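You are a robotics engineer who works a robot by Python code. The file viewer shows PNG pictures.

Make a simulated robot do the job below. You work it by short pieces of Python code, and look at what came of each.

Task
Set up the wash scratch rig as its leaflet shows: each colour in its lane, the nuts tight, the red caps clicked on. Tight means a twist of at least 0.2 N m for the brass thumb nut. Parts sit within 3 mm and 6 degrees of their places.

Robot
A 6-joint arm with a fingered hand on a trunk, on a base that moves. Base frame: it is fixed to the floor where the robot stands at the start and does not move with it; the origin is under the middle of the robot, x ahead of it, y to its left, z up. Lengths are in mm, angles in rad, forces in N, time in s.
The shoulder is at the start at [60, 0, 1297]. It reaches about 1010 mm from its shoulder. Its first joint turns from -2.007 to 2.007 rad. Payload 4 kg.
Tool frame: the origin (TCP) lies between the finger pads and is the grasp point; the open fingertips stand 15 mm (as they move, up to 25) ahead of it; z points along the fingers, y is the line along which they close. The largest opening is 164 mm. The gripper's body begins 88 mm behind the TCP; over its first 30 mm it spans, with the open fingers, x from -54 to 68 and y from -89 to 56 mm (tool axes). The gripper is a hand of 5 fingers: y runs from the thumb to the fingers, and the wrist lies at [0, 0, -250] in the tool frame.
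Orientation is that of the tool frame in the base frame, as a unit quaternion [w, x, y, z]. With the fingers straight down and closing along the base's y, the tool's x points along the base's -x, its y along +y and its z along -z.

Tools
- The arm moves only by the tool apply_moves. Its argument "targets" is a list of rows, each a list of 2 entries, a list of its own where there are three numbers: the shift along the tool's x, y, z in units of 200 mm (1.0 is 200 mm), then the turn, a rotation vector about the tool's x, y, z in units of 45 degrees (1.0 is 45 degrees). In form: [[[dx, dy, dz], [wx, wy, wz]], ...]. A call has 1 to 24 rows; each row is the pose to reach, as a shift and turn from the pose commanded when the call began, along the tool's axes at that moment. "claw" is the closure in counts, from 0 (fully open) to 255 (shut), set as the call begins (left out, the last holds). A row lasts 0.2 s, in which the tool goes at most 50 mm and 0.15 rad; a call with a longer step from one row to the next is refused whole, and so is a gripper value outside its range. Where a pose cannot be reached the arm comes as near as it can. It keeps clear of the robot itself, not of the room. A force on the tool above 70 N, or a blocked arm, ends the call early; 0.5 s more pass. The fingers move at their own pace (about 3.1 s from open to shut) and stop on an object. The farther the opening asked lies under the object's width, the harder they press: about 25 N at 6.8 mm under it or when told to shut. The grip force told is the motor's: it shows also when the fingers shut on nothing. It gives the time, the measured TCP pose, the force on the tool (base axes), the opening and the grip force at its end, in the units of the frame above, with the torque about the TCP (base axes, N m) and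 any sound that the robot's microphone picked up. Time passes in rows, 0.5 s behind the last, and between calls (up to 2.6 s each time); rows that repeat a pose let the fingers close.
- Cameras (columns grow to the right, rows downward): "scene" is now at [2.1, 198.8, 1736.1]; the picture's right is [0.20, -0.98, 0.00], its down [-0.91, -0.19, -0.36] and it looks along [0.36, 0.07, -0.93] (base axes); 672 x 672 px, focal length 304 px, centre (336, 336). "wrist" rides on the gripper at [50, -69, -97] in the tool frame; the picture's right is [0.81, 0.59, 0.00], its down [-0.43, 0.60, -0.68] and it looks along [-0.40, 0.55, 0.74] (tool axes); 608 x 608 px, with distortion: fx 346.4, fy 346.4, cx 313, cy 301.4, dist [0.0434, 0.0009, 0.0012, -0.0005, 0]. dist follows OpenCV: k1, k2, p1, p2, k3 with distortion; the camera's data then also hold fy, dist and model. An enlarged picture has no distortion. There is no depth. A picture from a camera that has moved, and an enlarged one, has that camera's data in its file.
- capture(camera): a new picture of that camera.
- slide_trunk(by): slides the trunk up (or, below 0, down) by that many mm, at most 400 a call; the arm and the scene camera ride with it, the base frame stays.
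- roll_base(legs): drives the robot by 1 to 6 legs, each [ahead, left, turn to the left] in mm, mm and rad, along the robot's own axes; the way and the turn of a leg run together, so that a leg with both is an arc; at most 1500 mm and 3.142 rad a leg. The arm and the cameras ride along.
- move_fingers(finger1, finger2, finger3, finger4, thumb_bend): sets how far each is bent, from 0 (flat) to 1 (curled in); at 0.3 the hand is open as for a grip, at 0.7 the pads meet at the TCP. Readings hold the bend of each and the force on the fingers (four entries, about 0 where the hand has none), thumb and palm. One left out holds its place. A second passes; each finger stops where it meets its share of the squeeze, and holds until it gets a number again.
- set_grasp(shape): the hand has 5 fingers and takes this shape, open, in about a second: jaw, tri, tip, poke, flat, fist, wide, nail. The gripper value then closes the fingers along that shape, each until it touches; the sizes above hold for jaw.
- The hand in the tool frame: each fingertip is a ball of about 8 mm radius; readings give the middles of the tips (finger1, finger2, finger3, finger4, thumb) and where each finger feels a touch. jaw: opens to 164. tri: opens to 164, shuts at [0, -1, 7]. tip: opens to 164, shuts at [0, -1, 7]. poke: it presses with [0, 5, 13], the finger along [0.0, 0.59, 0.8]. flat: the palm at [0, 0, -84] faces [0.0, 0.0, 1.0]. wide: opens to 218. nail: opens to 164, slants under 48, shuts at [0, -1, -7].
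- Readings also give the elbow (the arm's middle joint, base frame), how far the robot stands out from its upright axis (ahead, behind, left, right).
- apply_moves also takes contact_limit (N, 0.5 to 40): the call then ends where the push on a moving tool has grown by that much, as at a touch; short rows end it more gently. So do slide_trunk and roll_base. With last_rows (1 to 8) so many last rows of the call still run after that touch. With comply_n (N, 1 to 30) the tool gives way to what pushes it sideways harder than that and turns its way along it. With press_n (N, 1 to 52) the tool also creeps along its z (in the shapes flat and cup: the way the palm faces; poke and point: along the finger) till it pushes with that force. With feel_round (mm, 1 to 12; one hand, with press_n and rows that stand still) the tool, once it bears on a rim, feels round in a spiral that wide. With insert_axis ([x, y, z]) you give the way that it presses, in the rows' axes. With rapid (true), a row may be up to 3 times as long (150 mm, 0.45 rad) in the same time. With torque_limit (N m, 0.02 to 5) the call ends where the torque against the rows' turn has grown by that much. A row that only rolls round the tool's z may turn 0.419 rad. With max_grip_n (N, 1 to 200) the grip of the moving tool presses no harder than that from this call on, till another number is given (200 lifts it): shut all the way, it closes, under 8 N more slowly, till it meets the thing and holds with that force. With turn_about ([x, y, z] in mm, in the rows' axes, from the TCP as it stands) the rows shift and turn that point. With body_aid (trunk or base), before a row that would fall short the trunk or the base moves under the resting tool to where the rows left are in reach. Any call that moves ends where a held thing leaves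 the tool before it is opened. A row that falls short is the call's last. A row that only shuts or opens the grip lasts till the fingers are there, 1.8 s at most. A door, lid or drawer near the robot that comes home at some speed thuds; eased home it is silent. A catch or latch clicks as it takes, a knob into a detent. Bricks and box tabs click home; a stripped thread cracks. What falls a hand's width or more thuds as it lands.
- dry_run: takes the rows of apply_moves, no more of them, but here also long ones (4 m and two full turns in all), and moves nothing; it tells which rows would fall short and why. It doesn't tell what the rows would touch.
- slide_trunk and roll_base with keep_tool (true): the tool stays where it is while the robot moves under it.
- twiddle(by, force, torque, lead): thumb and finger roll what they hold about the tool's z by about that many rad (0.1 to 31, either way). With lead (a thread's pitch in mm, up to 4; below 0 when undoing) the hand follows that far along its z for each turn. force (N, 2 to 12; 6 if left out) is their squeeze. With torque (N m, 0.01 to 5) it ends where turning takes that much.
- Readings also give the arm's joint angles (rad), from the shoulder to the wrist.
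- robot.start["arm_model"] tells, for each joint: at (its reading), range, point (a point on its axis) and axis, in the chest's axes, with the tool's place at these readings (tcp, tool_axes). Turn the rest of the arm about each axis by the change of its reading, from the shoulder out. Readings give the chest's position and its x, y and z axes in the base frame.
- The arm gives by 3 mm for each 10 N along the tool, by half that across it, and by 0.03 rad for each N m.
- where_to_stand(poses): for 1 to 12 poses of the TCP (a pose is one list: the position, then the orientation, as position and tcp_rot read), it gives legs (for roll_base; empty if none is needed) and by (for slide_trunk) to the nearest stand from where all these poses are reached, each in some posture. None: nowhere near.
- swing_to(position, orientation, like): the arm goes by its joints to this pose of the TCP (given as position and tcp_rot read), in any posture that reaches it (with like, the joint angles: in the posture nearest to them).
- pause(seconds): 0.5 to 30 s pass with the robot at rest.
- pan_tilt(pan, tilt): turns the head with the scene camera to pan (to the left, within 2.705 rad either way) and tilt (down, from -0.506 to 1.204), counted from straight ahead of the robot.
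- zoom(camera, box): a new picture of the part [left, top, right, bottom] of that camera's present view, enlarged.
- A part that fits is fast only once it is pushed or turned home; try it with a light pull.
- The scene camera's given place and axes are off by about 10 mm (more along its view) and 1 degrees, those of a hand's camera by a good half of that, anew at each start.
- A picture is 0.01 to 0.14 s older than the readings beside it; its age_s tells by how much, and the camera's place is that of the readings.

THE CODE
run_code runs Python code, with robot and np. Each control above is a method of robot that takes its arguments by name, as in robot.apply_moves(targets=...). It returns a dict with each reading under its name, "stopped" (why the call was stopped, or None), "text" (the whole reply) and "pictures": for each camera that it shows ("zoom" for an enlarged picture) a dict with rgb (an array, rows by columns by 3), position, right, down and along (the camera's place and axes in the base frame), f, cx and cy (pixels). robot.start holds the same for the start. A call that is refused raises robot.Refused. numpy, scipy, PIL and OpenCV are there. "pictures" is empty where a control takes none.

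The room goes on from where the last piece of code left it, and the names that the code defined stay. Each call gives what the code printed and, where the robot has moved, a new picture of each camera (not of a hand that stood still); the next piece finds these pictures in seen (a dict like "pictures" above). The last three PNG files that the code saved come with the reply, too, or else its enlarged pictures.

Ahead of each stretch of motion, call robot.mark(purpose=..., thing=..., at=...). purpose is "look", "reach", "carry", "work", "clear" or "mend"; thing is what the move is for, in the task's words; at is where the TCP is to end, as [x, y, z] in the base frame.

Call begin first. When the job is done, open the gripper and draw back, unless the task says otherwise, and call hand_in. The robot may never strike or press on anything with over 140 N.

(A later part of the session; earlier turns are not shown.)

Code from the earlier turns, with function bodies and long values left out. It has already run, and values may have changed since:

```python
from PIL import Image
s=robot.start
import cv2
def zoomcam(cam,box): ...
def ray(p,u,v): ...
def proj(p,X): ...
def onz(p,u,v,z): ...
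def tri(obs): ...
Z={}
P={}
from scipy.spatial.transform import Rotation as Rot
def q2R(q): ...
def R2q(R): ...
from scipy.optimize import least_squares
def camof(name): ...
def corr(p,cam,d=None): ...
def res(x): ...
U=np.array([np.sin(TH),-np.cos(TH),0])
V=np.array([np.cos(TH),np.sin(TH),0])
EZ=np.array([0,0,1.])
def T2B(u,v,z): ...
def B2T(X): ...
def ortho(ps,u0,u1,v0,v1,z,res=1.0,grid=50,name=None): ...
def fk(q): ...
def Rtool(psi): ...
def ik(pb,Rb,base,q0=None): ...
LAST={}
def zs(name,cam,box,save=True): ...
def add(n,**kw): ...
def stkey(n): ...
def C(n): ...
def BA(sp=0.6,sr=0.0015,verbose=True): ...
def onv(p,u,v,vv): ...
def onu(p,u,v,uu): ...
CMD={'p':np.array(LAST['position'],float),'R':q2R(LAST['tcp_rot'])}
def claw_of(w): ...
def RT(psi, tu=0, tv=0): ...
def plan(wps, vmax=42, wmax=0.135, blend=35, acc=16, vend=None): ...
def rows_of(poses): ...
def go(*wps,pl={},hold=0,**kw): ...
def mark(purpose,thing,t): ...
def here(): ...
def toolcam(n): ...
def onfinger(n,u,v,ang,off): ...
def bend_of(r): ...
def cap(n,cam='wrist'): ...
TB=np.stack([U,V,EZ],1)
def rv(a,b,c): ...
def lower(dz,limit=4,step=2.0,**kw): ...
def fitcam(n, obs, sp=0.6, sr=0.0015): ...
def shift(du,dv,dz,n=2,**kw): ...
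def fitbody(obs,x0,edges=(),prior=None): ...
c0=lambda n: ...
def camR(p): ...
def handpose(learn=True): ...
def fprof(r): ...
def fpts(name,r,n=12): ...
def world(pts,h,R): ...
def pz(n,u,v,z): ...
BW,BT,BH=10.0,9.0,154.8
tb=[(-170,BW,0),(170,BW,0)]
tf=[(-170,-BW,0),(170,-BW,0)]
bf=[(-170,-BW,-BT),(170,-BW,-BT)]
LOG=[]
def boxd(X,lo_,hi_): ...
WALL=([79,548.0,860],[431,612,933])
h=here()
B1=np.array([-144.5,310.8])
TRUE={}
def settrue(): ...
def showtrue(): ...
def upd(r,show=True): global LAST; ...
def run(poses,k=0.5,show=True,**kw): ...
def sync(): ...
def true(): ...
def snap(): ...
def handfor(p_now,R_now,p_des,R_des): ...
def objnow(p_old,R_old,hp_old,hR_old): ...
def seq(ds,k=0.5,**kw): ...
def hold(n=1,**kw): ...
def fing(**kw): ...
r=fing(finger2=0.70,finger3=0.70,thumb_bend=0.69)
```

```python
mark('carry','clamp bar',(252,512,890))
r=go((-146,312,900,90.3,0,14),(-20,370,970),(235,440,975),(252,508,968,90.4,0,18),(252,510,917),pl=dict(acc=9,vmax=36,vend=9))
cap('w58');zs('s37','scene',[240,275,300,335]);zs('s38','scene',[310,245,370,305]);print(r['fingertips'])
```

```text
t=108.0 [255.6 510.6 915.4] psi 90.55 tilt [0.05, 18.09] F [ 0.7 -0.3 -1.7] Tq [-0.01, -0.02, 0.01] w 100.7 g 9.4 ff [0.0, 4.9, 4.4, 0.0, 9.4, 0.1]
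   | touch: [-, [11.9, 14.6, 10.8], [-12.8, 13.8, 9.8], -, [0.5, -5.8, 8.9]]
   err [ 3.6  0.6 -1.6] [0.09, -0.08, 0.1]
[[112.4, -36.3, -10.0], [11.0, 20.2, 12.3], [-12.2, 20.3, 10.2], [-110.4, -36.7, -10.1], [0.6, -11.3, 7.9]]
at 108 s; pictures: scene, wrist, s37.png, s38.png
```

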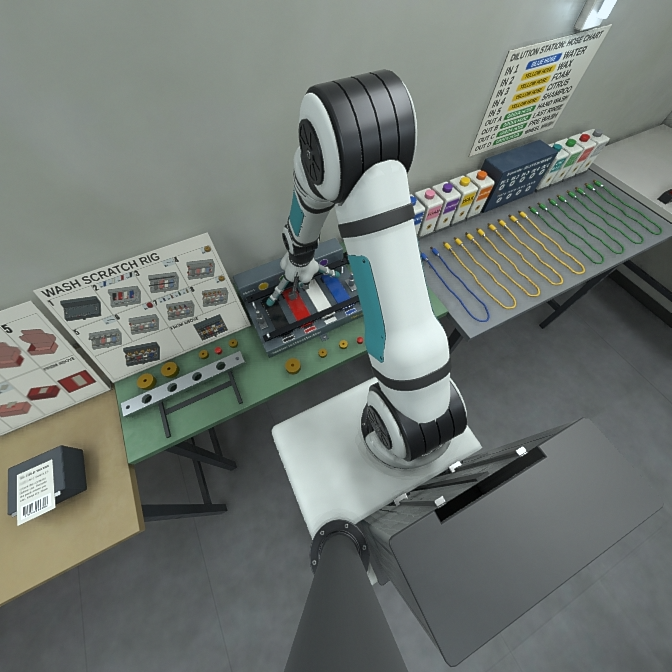

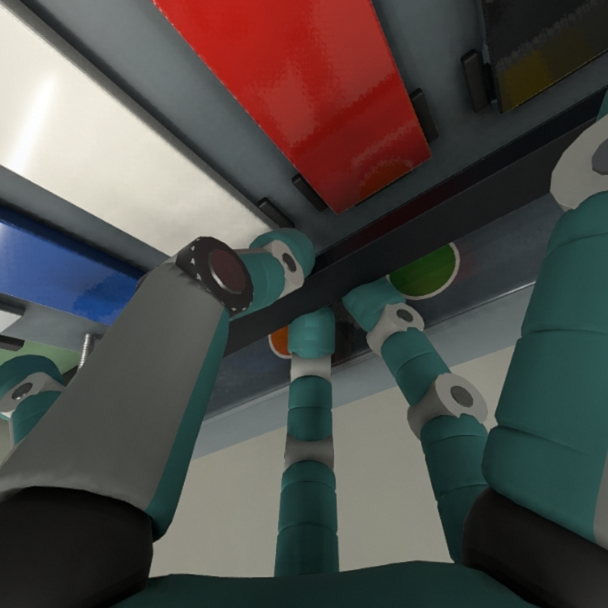

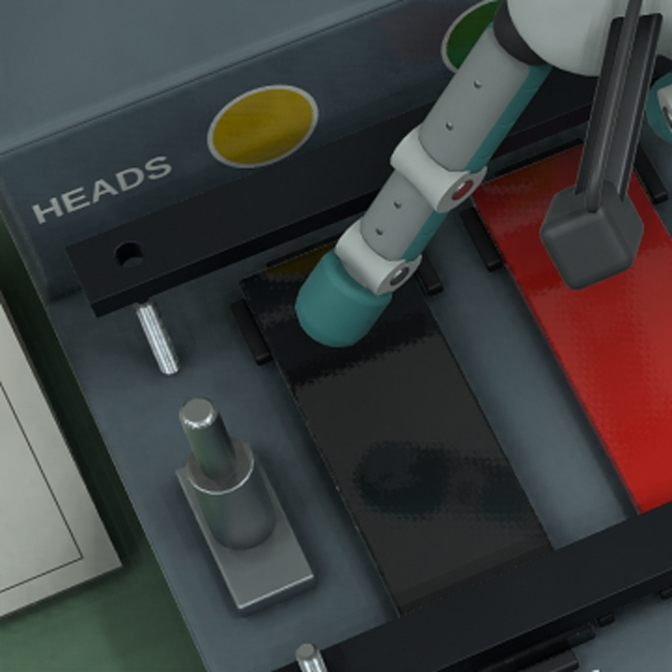

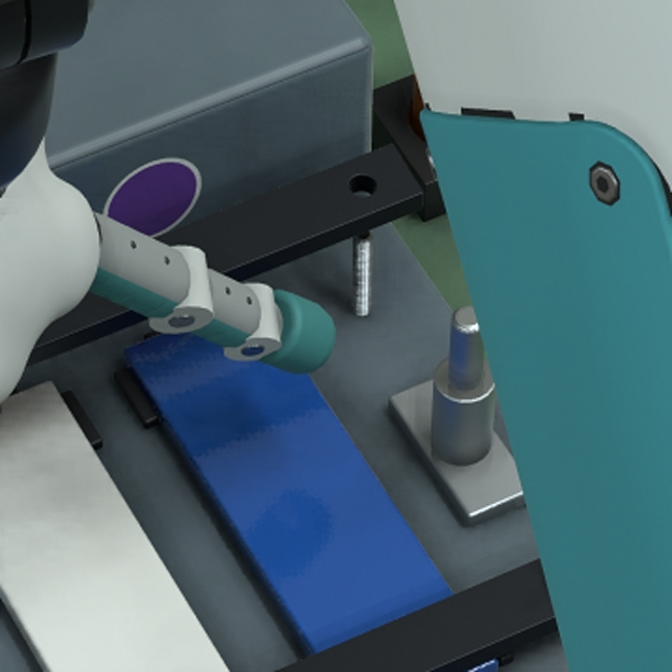

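```python
def bright(n,g=0.55):
    Image.fromarray((255*(Z[n]['rgb']/255.)**g).astype('u1')).save(n+'.png')
zs('w59','wrist',[330,90,570,330],False);bright('w59');zs('w60','wrist',[200,220,380,400],False);bright('w60');bright('s37')
```

```text
at 108 s; pictures: w59.png, w60.png, s37.png
```

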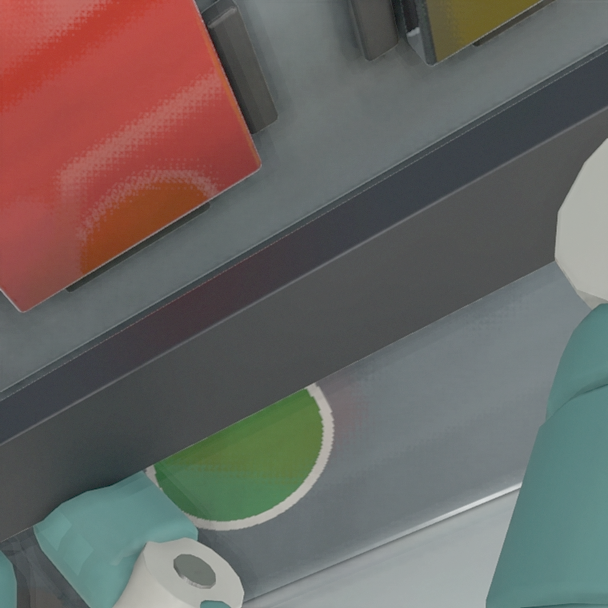

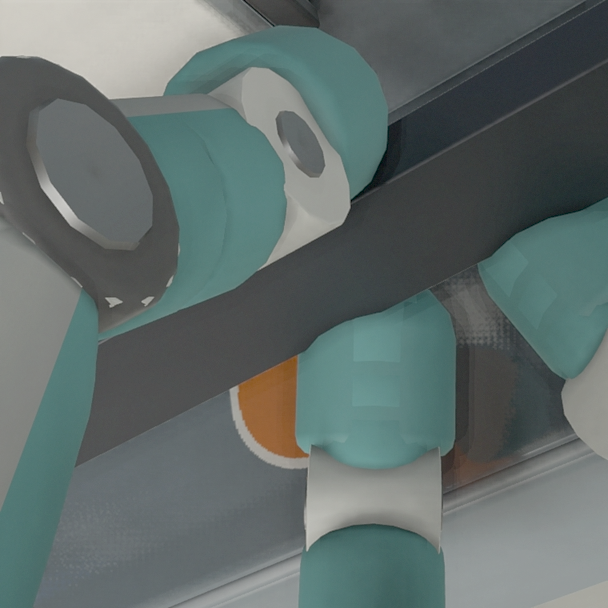

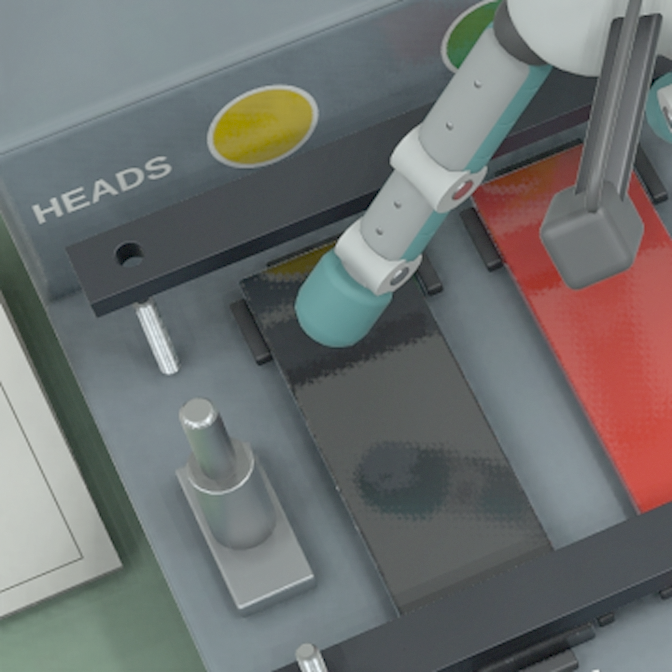

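```python
fitcam('s37',[('s37','postL',198,412),('s37','studFL',307,651),('s38','postR',466,318)])
E=[('w59',148,467,*tb),('w59',316,382,*tb),('w59',555,262,*tb),('w60',77,465,*tb),('w60',234,386,*tb),('w59',2,444,*tf),('w59',606,105,*tf),('w60',356,200,*tf),('w59',2,402,*bf),('w59',606,41,*bf),
   ('s37',67,247,*tb),('s37',95,303,*tf),('s37',99,317,*bf),('s38',394,144,*tb),('s38',421,196,*tf),('s38',421,211,*bf)]
pp,RR=fitbody([('s37',129.5,254,(-BH,0,0)),('s38',363,185,(BH,0,0))],[255,512,910,0,0,0],edges=E)
print(pp+RR@[-BH,0,-BT],pp+RR@[BH,0,-BT],B2T(P['studBL']),B2T(P['studBR']))
t=world(np.array([[0,4.2,9.5]]),true(),TRUE['R']);print('touch mid',t)
print('wall clearance',boxd(world(fpts('f2',23),true(),TRUE['R']),*WALL).min()-9)
```

```text
cam [ 0.   0.1 -0.5] [-0.0, 0.01, 0.02] [-1.3  0.3 -0.1  0.2  1.5 -0.5]
  res [ 1.  -0.5 -0.9  1.1  0.2 -0.2 -1.2  1.8  1.2 -0.3  1.7 -0.  -6.3  1.9  1.4  1.6 -1.9  1.4  1.7 -1.2] 
  pose [255.9 519.8 909.2] [5.94, -1.01, -0.3]
[101.3 521.7 897.6] [410.8 519.8 902.9] [ 99.2 512.5 896.6] [408.7 514.5 896.5]
touch mid [[255.6 517.5 907.7]]
wall clearance 3.517831346708695
at 108 s; pictures: none, as the robot has not moved
```

```python
h0=snap()
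h,Rh=handfor(pp,RR,(253.95,513.8,908.7),rv(3,0,0.37));print(h)
r=go((h[0],h[1]+2,h[2]+1.5),(*h,Rh),pl=dict(vmax=4,blend=2))
p2,R2=objnow(pp,RR,*h0);print(p2+R2@[-BH,0,-BT],p2+R2@[BH,0,-BT])
zs('s39','scene',[240,275,300,335]);zs('s40','scene',[310,245,370,305]);print(r['fingertips'])
for n,k in(('s39','studBL'),('s40','studBR')): print(proj(C(n),[P[k]+EZ*z for z in(0,10,12,14)]))
```

```text
[253.9 504.9 915.4]
t=108.8 [254.4 504.2 916.5] psi 90.72 tilt [-1.27, 15.1] F [-0.5 -0.  -2.4] Tq [-0.02, 0.01, 0.02] w 100.7 g 9.4 ff [0.0, 4.9, 4.3, 0.0, 9.4, 0.0]
   | touch: [-, [11.9, 13.5, 11.6], [-13.2, 14.8, 9.0], -, [-0.1, -6.0, 8.7]]
   err [ 0.5 -0.7  1.1] [-0.04, 0.22, -0.16]
[ 99.6 513.  901.4] [409.2 514.2 900.2]
[[112.4, -36.3, -10.0], [11.0, 20.2, 12.3], [-12.2, 20.3, 10.2], [-110.4, -36.7, -10.1], [0.6, -11.3, 7.9]]
[[143.1 300. ]
 [134.  278.4]
 [132.2 274.1]
 [130.3 269.7]]
[[363.1 235.3]
 [363.6 211.6]
 [363.7 206.9]
 [363.8 202.1]]
at 109 s; pictures: scene, wrist, s39.png, s40.png
```

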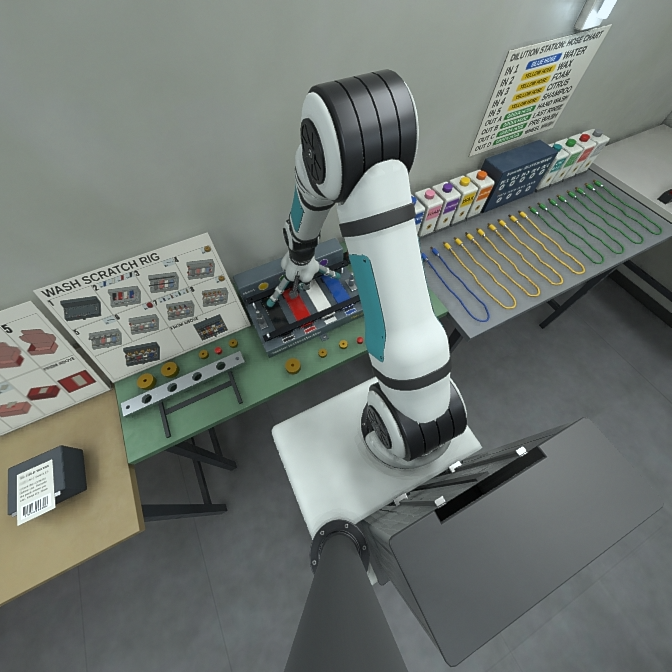

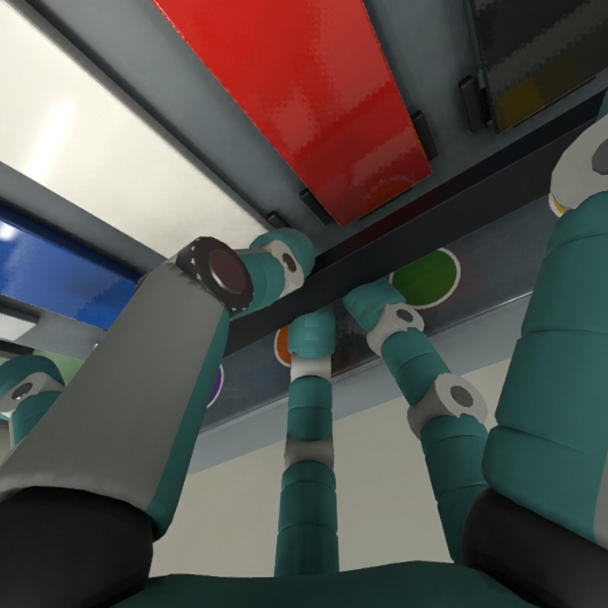

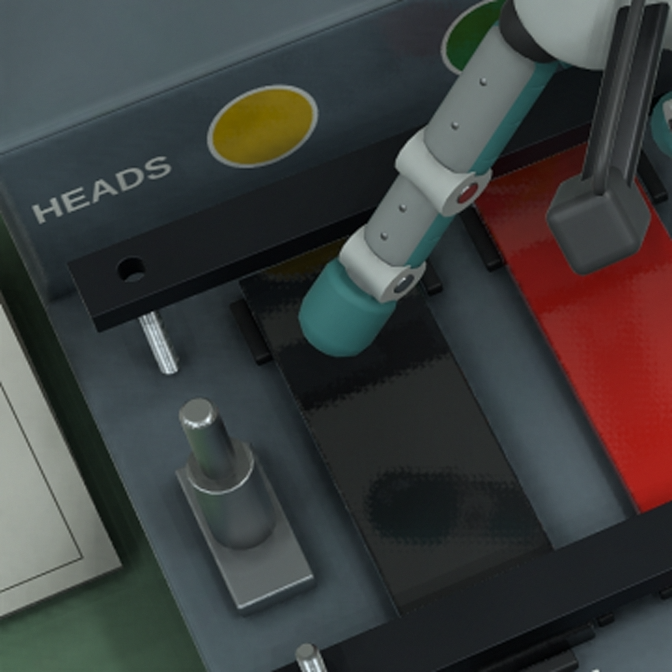

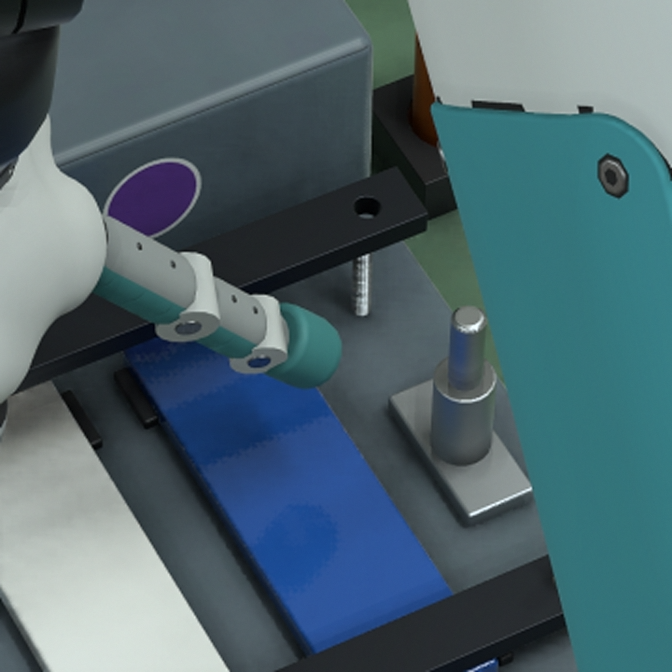

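```python
r=seq([(-0.4,0,-3),(-0.4,0,-6),(-0.4,0,-9),(-0.4,0,-12),(-0.4,0,-15),(-0.4,0,-18)],contact_limit=3)
p2,R2=objnow(pp,RR,*h0);print(p2+R2@[-BH,0,-BT],p2+R2@[BH,0,-BT])
zs('s39','scene',[240,275,300,335]);zs('s40','scene',[310,245,370,305]);print(r['fingertips'])
```

```text
t=110.4 [252.4 505.7 897.6] psi 90.85 tilt [-1.18, 15.18] F [ 0.1 -0.6 -1.9] Tq [0.04, 0.01, 0.02] w 100.7 g 9.4 ff [0.1, 4.9, 4.4, 0.1, 9.4, 0.0]
   | touch: [-, [12.4, 13.9, 11.2], [-13.2, 13.5, 10.1], -, [0.0, -6.1, 9.7]]
   err [-1.3  1.2 -0.3] [0.07, -0.0, 0.02]
[ 97.7 514.3 882.2] [407.3 515.9 881.7]
[[112.4, -36.3, -10.0], [11.0, 20.2, 12.3], [-12.2, 20.3, 10.2], [-110.4, -36.7, -10.1], [0.6, -11.3, 7.9]]
at 110 s; pictures: scene, wrist, s39.png, s40.png
```

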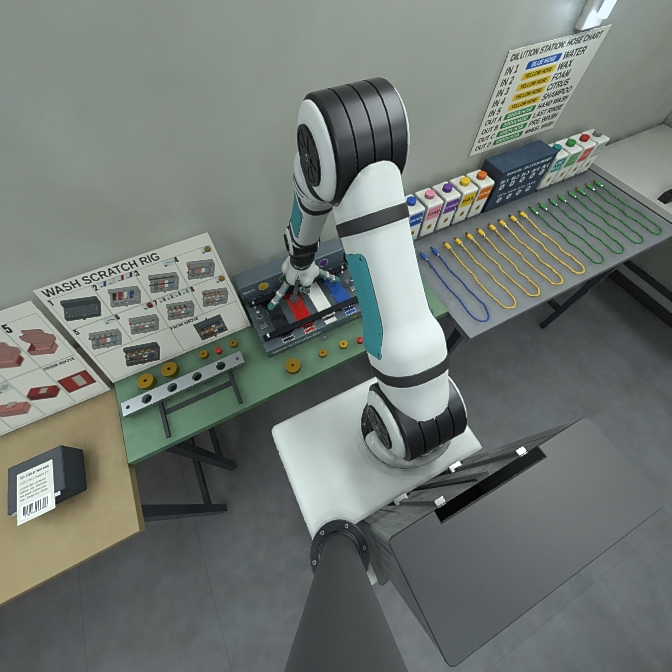

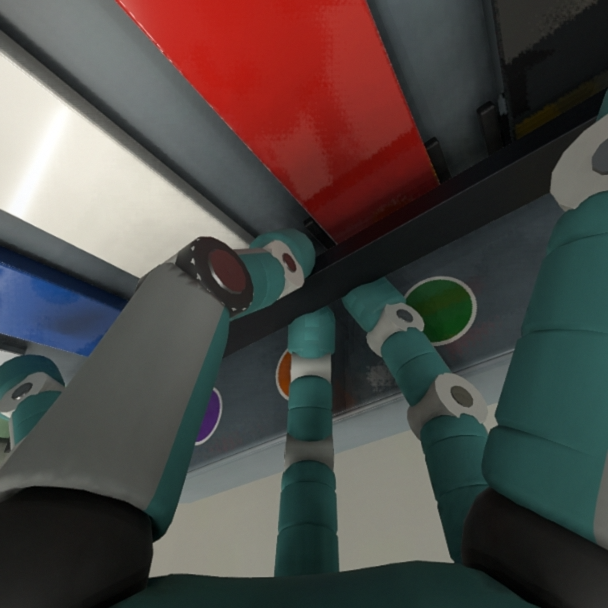

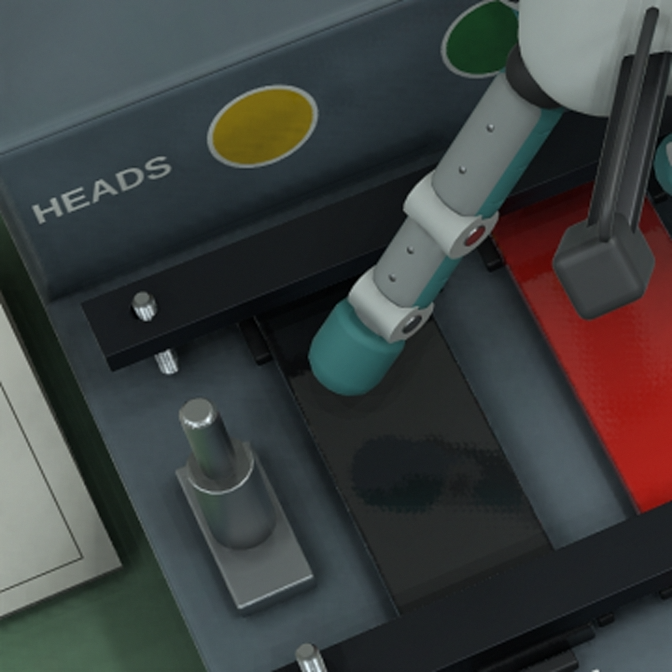

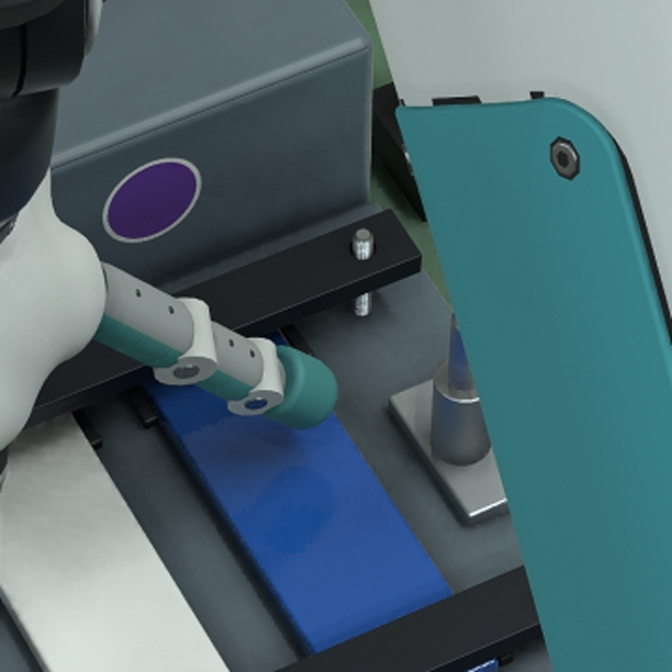

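```python
r=seq([(0.5,-0.6,-3),(0.5,-0.6,-6),(0.5,-0.6,-8.5)],contact_limit=3)
mark('clear','clamp bar',(253,495,950))
r=fing(finger2=bend_of(26),finger3=bend_of(26),thumb_bend=bend_of(21))
zs('s39','scene',[240,275,300,335]);zs('s40','scene',[310,245,370,305]);zs('s41','scene',[300,315,390,385])
```

```text
t=111.8 [254.8 506.9 890.1] psi 90.79 tilt [-1.19, 15.4] F [ 0.2  2.3 -0.7] Tq [0.04, 0.02, 0.0] w 100.3 g 8.4 ff [0.0, 5.0, 3.9, 0.0, 6.4, 0.0]
   | touch: [-, [11.8, 13.0, 10.5], [-13.0, 12.0, 10.0], -, [-0.5, -6.7, 8.3]]
   | stopped in row 3: the force on the tool changed by as much as was asked; the commanded pose now lies on the row's line, as far along as the tool got
t=113.2 [254.7 505.9 889.9] psi 90.75 tilt [-1.14, 15.27] F [ 0.4  0.1 -0.2] Tq [-0.04, 0.01, 0.01] w 97.3 g 0.0 ff [0.0, 0.0, 0.1, 0.1, 0.0, 0.1]
   | mean force: [0.6, 0.7, -0.05]
   tips [[111.7, -35.4, -8.1], [19.5, 27.8, 12.0], [-19.5, 25.1, 9.8], [-111.7, -36.4, -8.9], [0.0, -21.5, 7.5]] [0.0, 0.55, 0.58, 0.0, 0.63]
at 113 s; pictures: scene, wrist, s39.png, s40.png, s41.png
```

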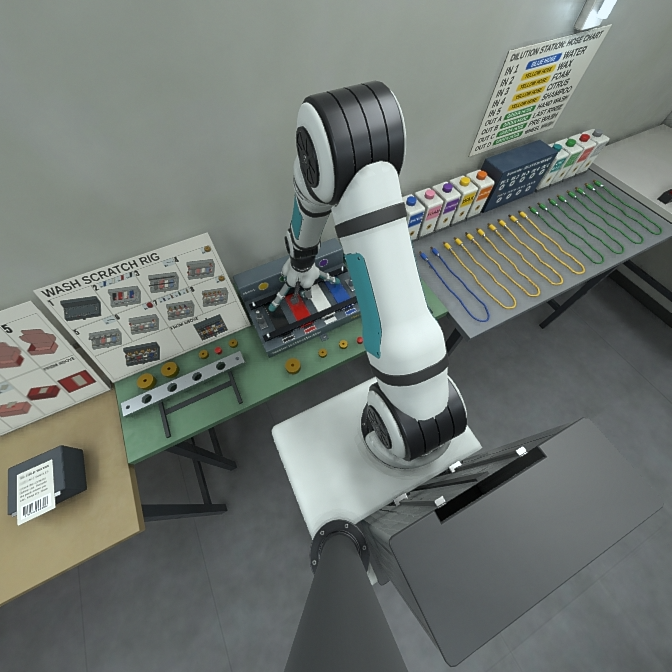

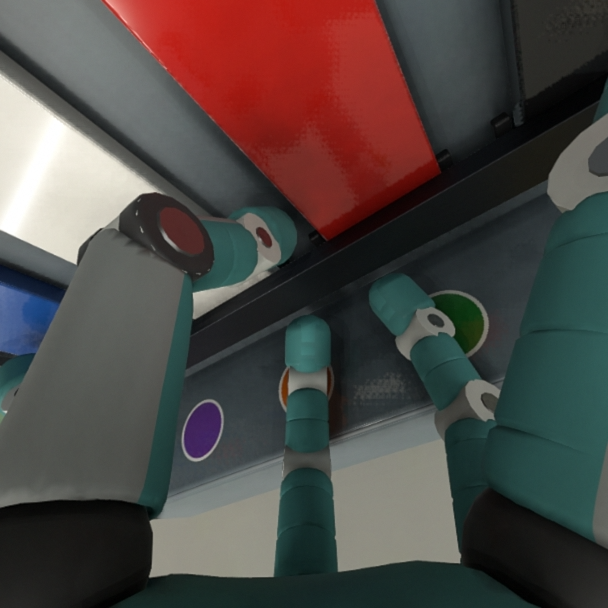

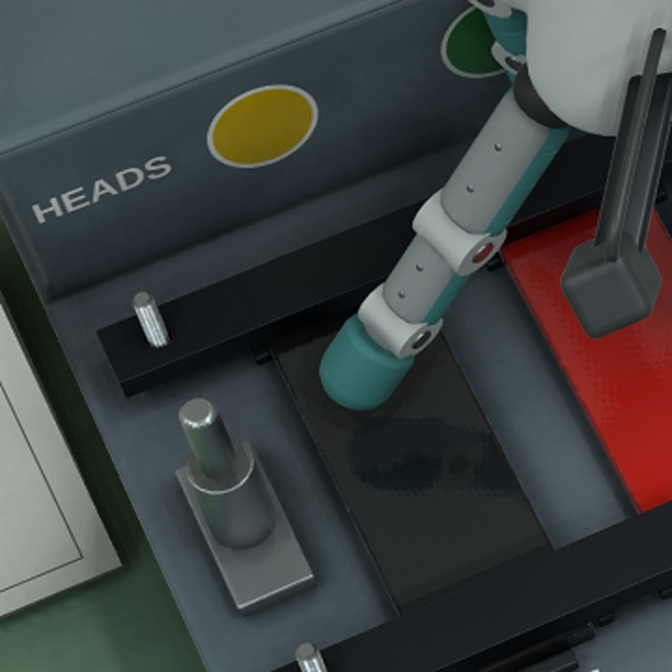

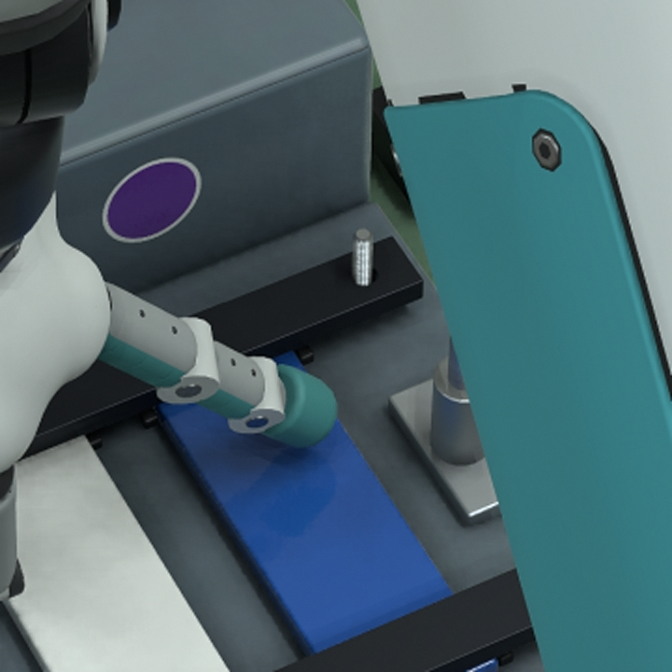

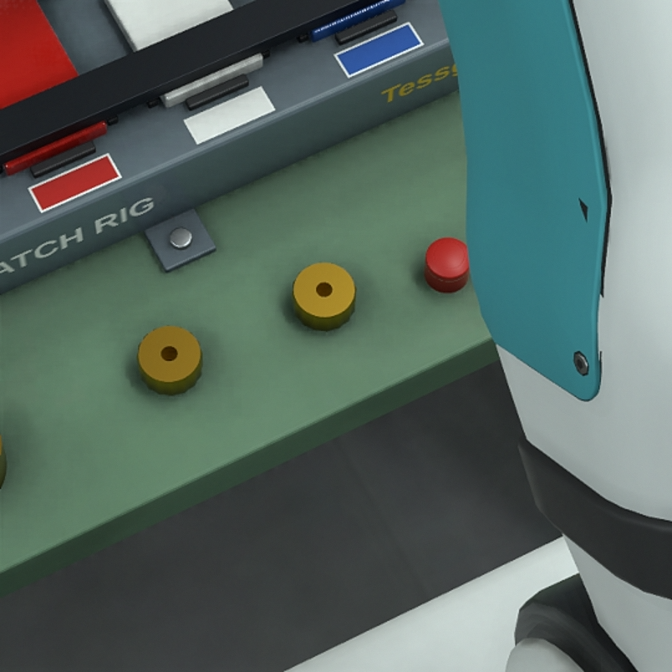

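```python
h=true()
r=go((h[0],h[1]-3,915,90.7,0,15),(h[0]+10,h[1]-70,955,90,0,5),pl=dict(vend=30))
N1=B2T(P['nut1']);mark('reach','brass thumb nut',(N1[0],N1[1],837.5))
r=upd(robot.set_grasp(shape='tip'));print(r['fingertips'])
r=go((N1[0]-5,N1[1]+10,945,90),(N1[0],N1[1],905),(N1[0],N1[1],858),w=37,pl=dict(vmax=22,vend=8))
print(r['fingertips'],r['joint angles'])
cap('w61');zs('w62','wrist',[230,170,410,350]);print(proj(C('w62'),P['nut1']))
```

```text
t=114.5 [262.7 435.5 955.4] psi 89.95 tilt [0.15, 5.06] F [-0.7  1.2  0.2] Tq [-0.01, 0.02, -0.01] w 96.9 g 0.0 ff [0.1, 0.1, 0.0, 0.0, 0.0, 0.0]
   err [-2.  -0.4  0.4] [0.06, -0.14, -0.06]
t=115.3 [262.5 435.6 955.3] psi 89.95 tilt [0.15, 4.97] F [-0.2 -0.7 -0.4] Tq [0.0, 0.01, -0.01] w 154.2 g 0.1 ff [0.0, 0.1, 0.0, 0.0, 0.0, 0.0]
[[111.6, -35.9, -9.3], [52.3, 71.1, 8.2], [-50.8, 71.2, 7.8], [-110.5, -36.6, -8.6], [0.7, -86.9, 8.0]]
t=118.4 [295.9 286.7 858.1] psi 90.30 tilt [-0.15, -0.18] F [0.1 0.4 0.1] Tq [0.04, -0.02, 0.01] w 37.7 g 0.0 ff [0.0, 0.1, 0.0, 0.0, 0.0, 0.0]
   err [ 0.6 -1.1  0.1] [-0.18, 0.15, 0.3]
[[111.6, -35.9, -9.3], [15.3, 21.1, 7.2], [-14.9, 21.1, 6.0], [-111.2, -35.0, -8.7], [-0.2, -28.1, 6.7]] [0.162, 0.506, 0.0, 2.442, 0.017, 0.195, -0.194]
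[[275.6 290.7]]
at 118 s; pictures: scene, wrist, w62.png
```

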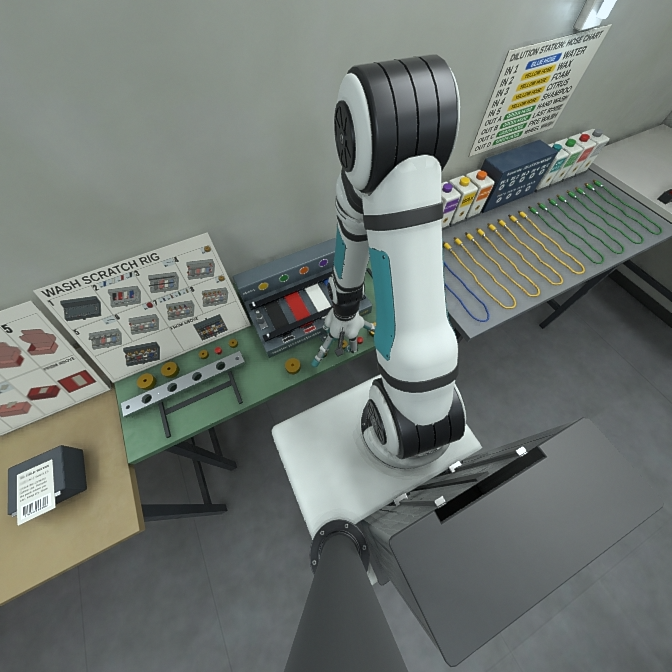

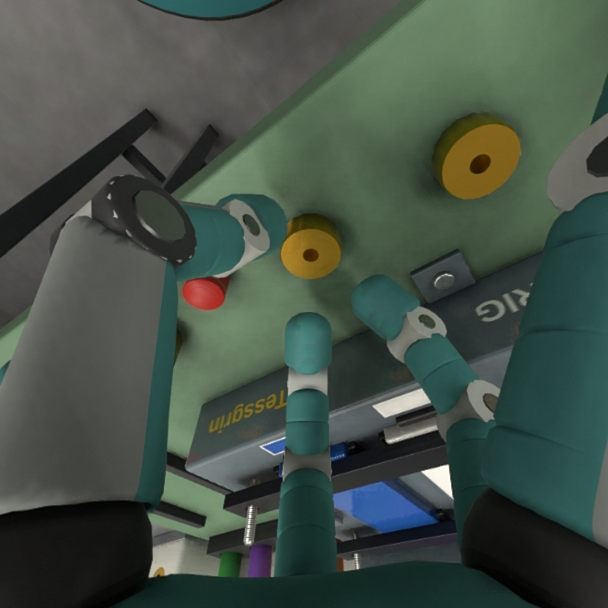

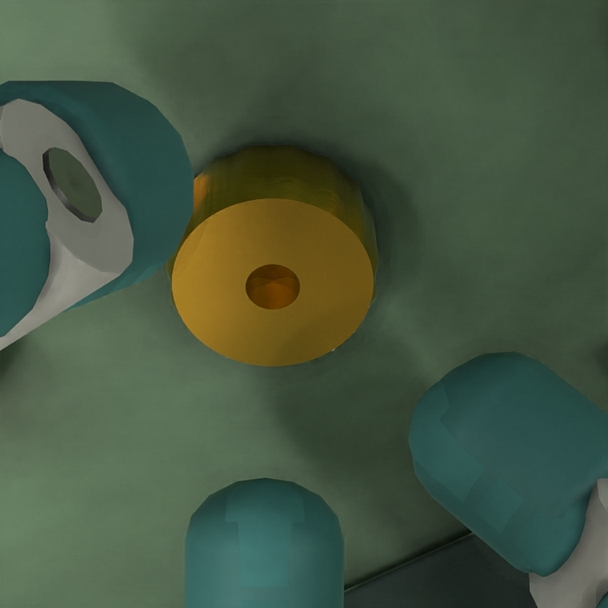

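```python
from scipy.ndimage import map_coordinates,gaussian_filter
def circ(c,nrm,rad,a):
    nrm=np.array(nrm,float);nrm/=np.linalg.norm(nrm);e1=np.cross(nrm,V);e1/=np.linalg.norm(e1);e2=np.cross(nrm,e1)
    return np.array(c)+rad*(np.cos(a)[:,None]*e1+np.sin(a)[:,None]*e2)
def edgepts(n,c,nrm,rad,w=8,N=72,sig=1.0):
    cam=C(n);img=np.stack([gaussian_filter(Z[n]['rgb'][...,j].astype(float),sig) for j in range(3)],-1)
    a=np.linspace(0,2*np.pi,N,endpoint=False);q=proj(cam,circ(c,nrm,rad,a));t=proj(cam,circ(c,nrm,rad,a+0.01))-q
    nn=np.stack([t[:,1],-t[:,0]],1);nn/=np.linalg.norm(nn,axis=1)[:,None];ss=np.arange(-w,w+0.01,0.25);out=[]
    for i in range(N):
        xy=q[i]+ss[:,None]*nn[i]-0.5
        if xy.min()<1 or xy.max()>img.shape[0]-2: continue
        pr=np.stack([map_coordinates(img[...,j],[xy[:,1],xy[:,0]],order=1) for j in range(3)],1)
        g=np.linalg.norm(pr[4:]-pr[:-4],axis=1);j=np.argmax(g)
        if g[j]>3: out.append((a[i],*(q[i]+ss[j+2]*nn[i]),*nn[i],g[j]))
    return np.array(out)
def fitdisc(ns,c,nrm,rads,free_r=False,zfix=None,tilt_sd=3.0,ws=(10,5,3),draw='a',amask=None):
    # concentric circles on one face; c, nrm in the base frame
    ns=[ns] if isinstance(ns,str) else ns;c=np.array(c,float);n0=np.array(nrm,float);nrm=n0.copy();rads=list(rads);x=np.r_[c,0,0,rads]
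    for w in ws:
        E=[(n,i,edgepts(n,x[:3],nrm,x[5+i],w*(1 if n[0]=='w' else 0.5))) for n in ns for i in range(len(rads))];cs={n:C(n) for n in ns}
        def f(x):
            nn=n0+x[3]*U+x[4]*V;r=[x[3:5]/np.radians(tilt_sd)*2,(x[5:]-rads)*(0.3 if free_r else 300)]
            if zfix is not None: r.append([(x[2]-zfix[0])/zfix[1]*3])
            for n,i,e in E:
                if len(e): r.append(((proj(cs[n],circ(x[:3],nn,x[5+i],e[:,0]))-e[:,1:3])*e[:,3:5]).sum(1))
            return np.concatenate(r)
        so=least_squares(f,x,loss='cauchy',f_scale=max(0.7,w/5),x_scale=np.r_[1,1,1,.02,.02,np.ones(len(rads))]);x=so.x;nrm=n0+x[3]*U+x[4]*V
    nrm/=np.linalg.norm(nrm)
    if draw:
        ims=[]
        for n in ns:
            im=Z[n]['rgb'].copy()
            for rr in x[5:]:
                for q in proj(C(n),circ(x[:3],nrm,rr,np.linspace(0,6.283,60))): cv2.circle(im,(int(q[0]),int(q[1])),1,(0,255,255),-1)
            ims.append(cv2.resize(im,(608,608)))
        Image.fromarray(np.hstack(ims)).save(draw+'.png')
    print('  disc',B2T(x[:3]),'lean',np.round(np.degrees(B2T(nrm)[:2]),1).tolist(),'r',np.round(x[5:],2).tolist(),'inl %.2f'%np.mean(np.abs(so.fun)<1.2))
    return x[:3],nrm
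c,nn=fitdisc('w62',P['nut1'],EZ,[12.7,3.3],free_r=True,zfix=(832.1,0.01))
print('bottom',onv(C('w62'),273,145,B2T(c)[1]-12.8*0.81))
N1=B2T(c)
r=go((N1[0],N1[1],848),(N1[0],N1[1],837.8),pl=dict(vmax=8,blend=3),contact_limit=3)
r=hold(2,w=20,max_grip_n=10);print(r['fingertips'])
```

```text
disc [295.3 287.2 832.1] lean [-0.1, -0.0] r [12.58, 3.4] inl 1.00
bottom [288.  276.8 819.1]
t=119.6 [295.1 285.9 837.5] psi 90.32 tilt [-0.16, -0.19] F [ 0.6 -0.7 -0.4] Tq [0.01, -0.0, -0.02] w 37.7 g 0.0 ff [0.0, 0.1, 0.0, 0.0, 0.1, 0.0]
   err [-0.2 -1.3 -0.3] [-0.1, 0.09, 0.17]
t=121.3 [295.1 285.7 837.4] psi 90.32 tilt [-0.17, -0.19] F [ 0.1 -0.4 -0.5] Tq [-0.0, -0.03, 0.01] w 25.0 g 10.9 ff [0.1, 5.4, 4.8, 0.0, 8.1, 0.1]
   | mean force: [-0.16, 0.1, 0.11]
   | touch: [-, [7.2, 10.7, 6.2], [-7.8, 11.5, 6.4], -, [-1.8, -13.2, 6.7]]
   err [-0.1 -0.8 -0.2] [-0.05, 0.05, 0.08]
[[100.8, -32.8, 0.3], [10.6, 14.3, 6.2], [-11.6, 15.8, 6.6], [-101.0, -32.1, -0.1], [0.4, -19.7, 6.3]]
at 121 s; pictures: scene, wrist, a.png
```

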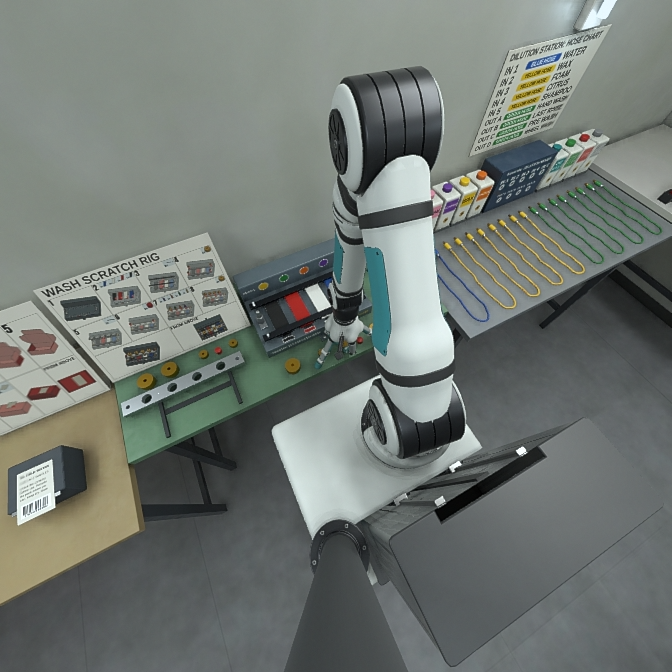

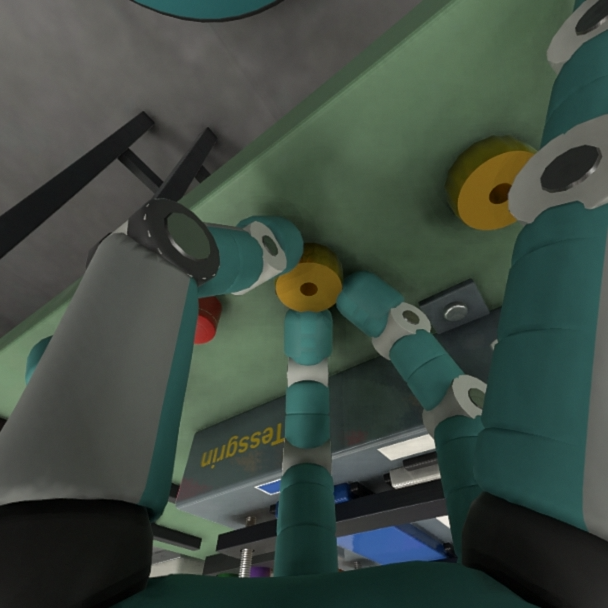

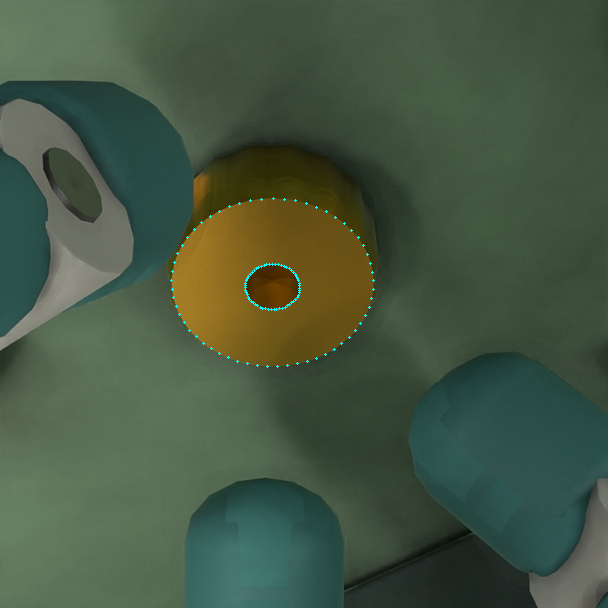

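```python
S=B2T(P['studFR']);mark('carry','brass thumb nut',(S[0],S[1],912))
r=go((296,288,905,90),(380,365,955),(S[0],S[1],950),(S[0],S[1],933),pl=dict(vend=10))
print(r['fingertips'])
cap('w63');zs('w64','wrist',[240,190,380,330]);zs('w65','wrist',[330,290,530,490]);print(proj(C('w64'),P['studFR']),proj(C('w65'),P['postR']))
NR=[12.58,3.4]
c,nn=fitdisc('w64',TRUE['p']+TRUE['R']@[0,0,5.3],EZ,NR,ws=(14,6,3))
print('in tool',TRUE['R'].T@(c-TRUE['p']))
```

```text
t=123.6 [409.7 389.  933.2] psi 89.81 tilt [-0.24, 0.05] F [-0.2  0.1 -0.6] Tq [-0.04, 0.01, -0.02] w 24.6 g 10.4 ff [0.1, 5.0, 6.4, 0.0, 7.8, 0.0]
   | touch: [-, [6.0, 11.2, 6.6], [-7.8, 11.5, 5.7], -, [-0.9, -13.6, 5.7]]
   err [ 0.4 -1.6  0.2] [0.05, 0.24, -0.19]
[[95.9, -32.4, 2.9], [10.6, 14.3, 6.2], [-11.6, 15.8, 6.6], [-89.1, -28.8, 6.5], [0.2, -18.2, 5.9]]
[[311. 232.]] [[172.9 224.3]]
  disc [411.6 390.1 927.4] lean [0.6, 0.0] r [12.58, 3.4] inl 0.89
in tool [-1.9  1.1  5.8]
at 124 s; pictures: scene, wrist, w64.png, w65.png, a.png
```

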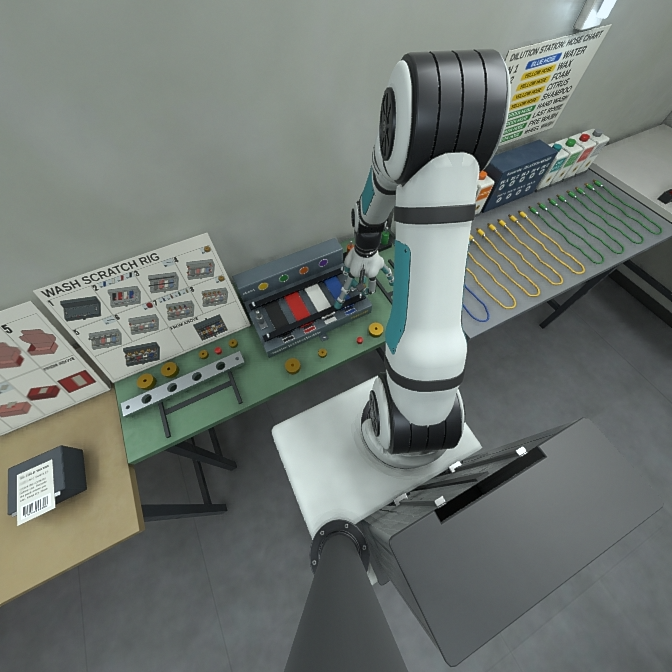

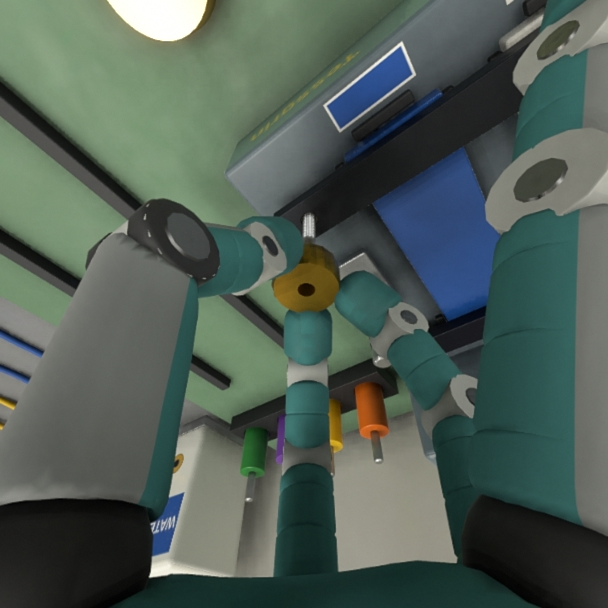

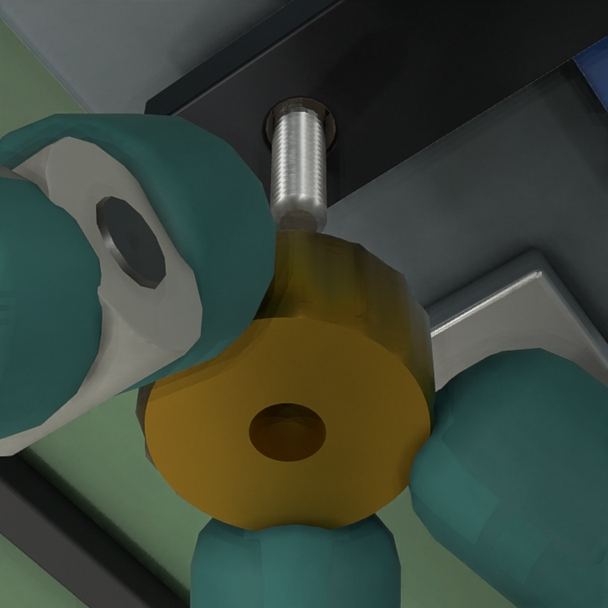

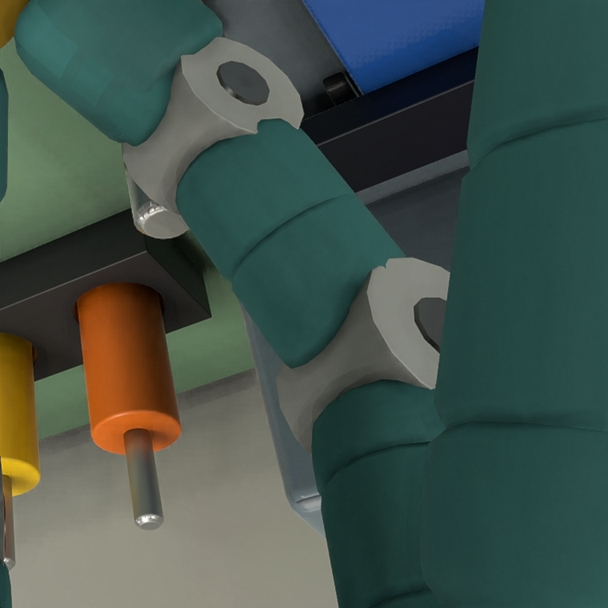

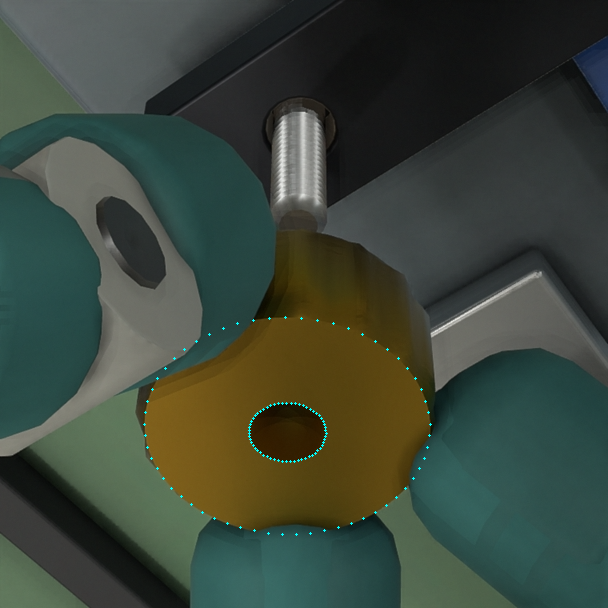

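```python
st=pz('w64',298.5,224,896.6);print(st,pz('w64',299.5,128,880.7),pz('w65',160,220,924.0),B2T(P['postR']))
nb=B2T(c-12*nn);d=st-nb;print('nut bottom',nb,'to go',d)
h0=snap();tgt=true()+[d[0],d[1],0]
r=go((tgt[0],tgt[1],tgt[2]-8),(tgt[0],tgt[1],tgt[2]+d[2]+3.5),pl=dict(vmax=6,blend=3))
print('nut bottom now',objnow(nb,np.eye(3),*h0)[0],'stud',st)
cap('w66');zs('w67','wrist',[240,190,380,330])
```

```text
[409.8 389.  896.6] [408.5 387.3 880.7] [410.3 450.7 924. ] [409.2 452.9 924. ]
nut bottom [411.5 390.1 915.4] to go [ -1.7  -1.1 -18.8]
t=124.6 [407.8 386.1 916.5] psi 89.83 tilt [-0.11, 0.15] F [-0.2 -0.2 -1.8] Tq [-0.02, -0.0, -0.01] w 24.6 g 9.8 ff [0.1, 5.1, 6.3, 0.0, 7.9, 0.1]
   | touch: [-, [5.8, 11.4, 6.6], [-7.2, 12.1, 6.5], -, [-0.9, -12.8, 6.0]]
   err [-0.2 -1.8 -1.4] [0.13, -0.01, -0.07]
nut bottom now [409.6 387.3 898.7] stud [409.8 389.  896.6]
at 125 s; pictures: scene, wrist, w67.png
```

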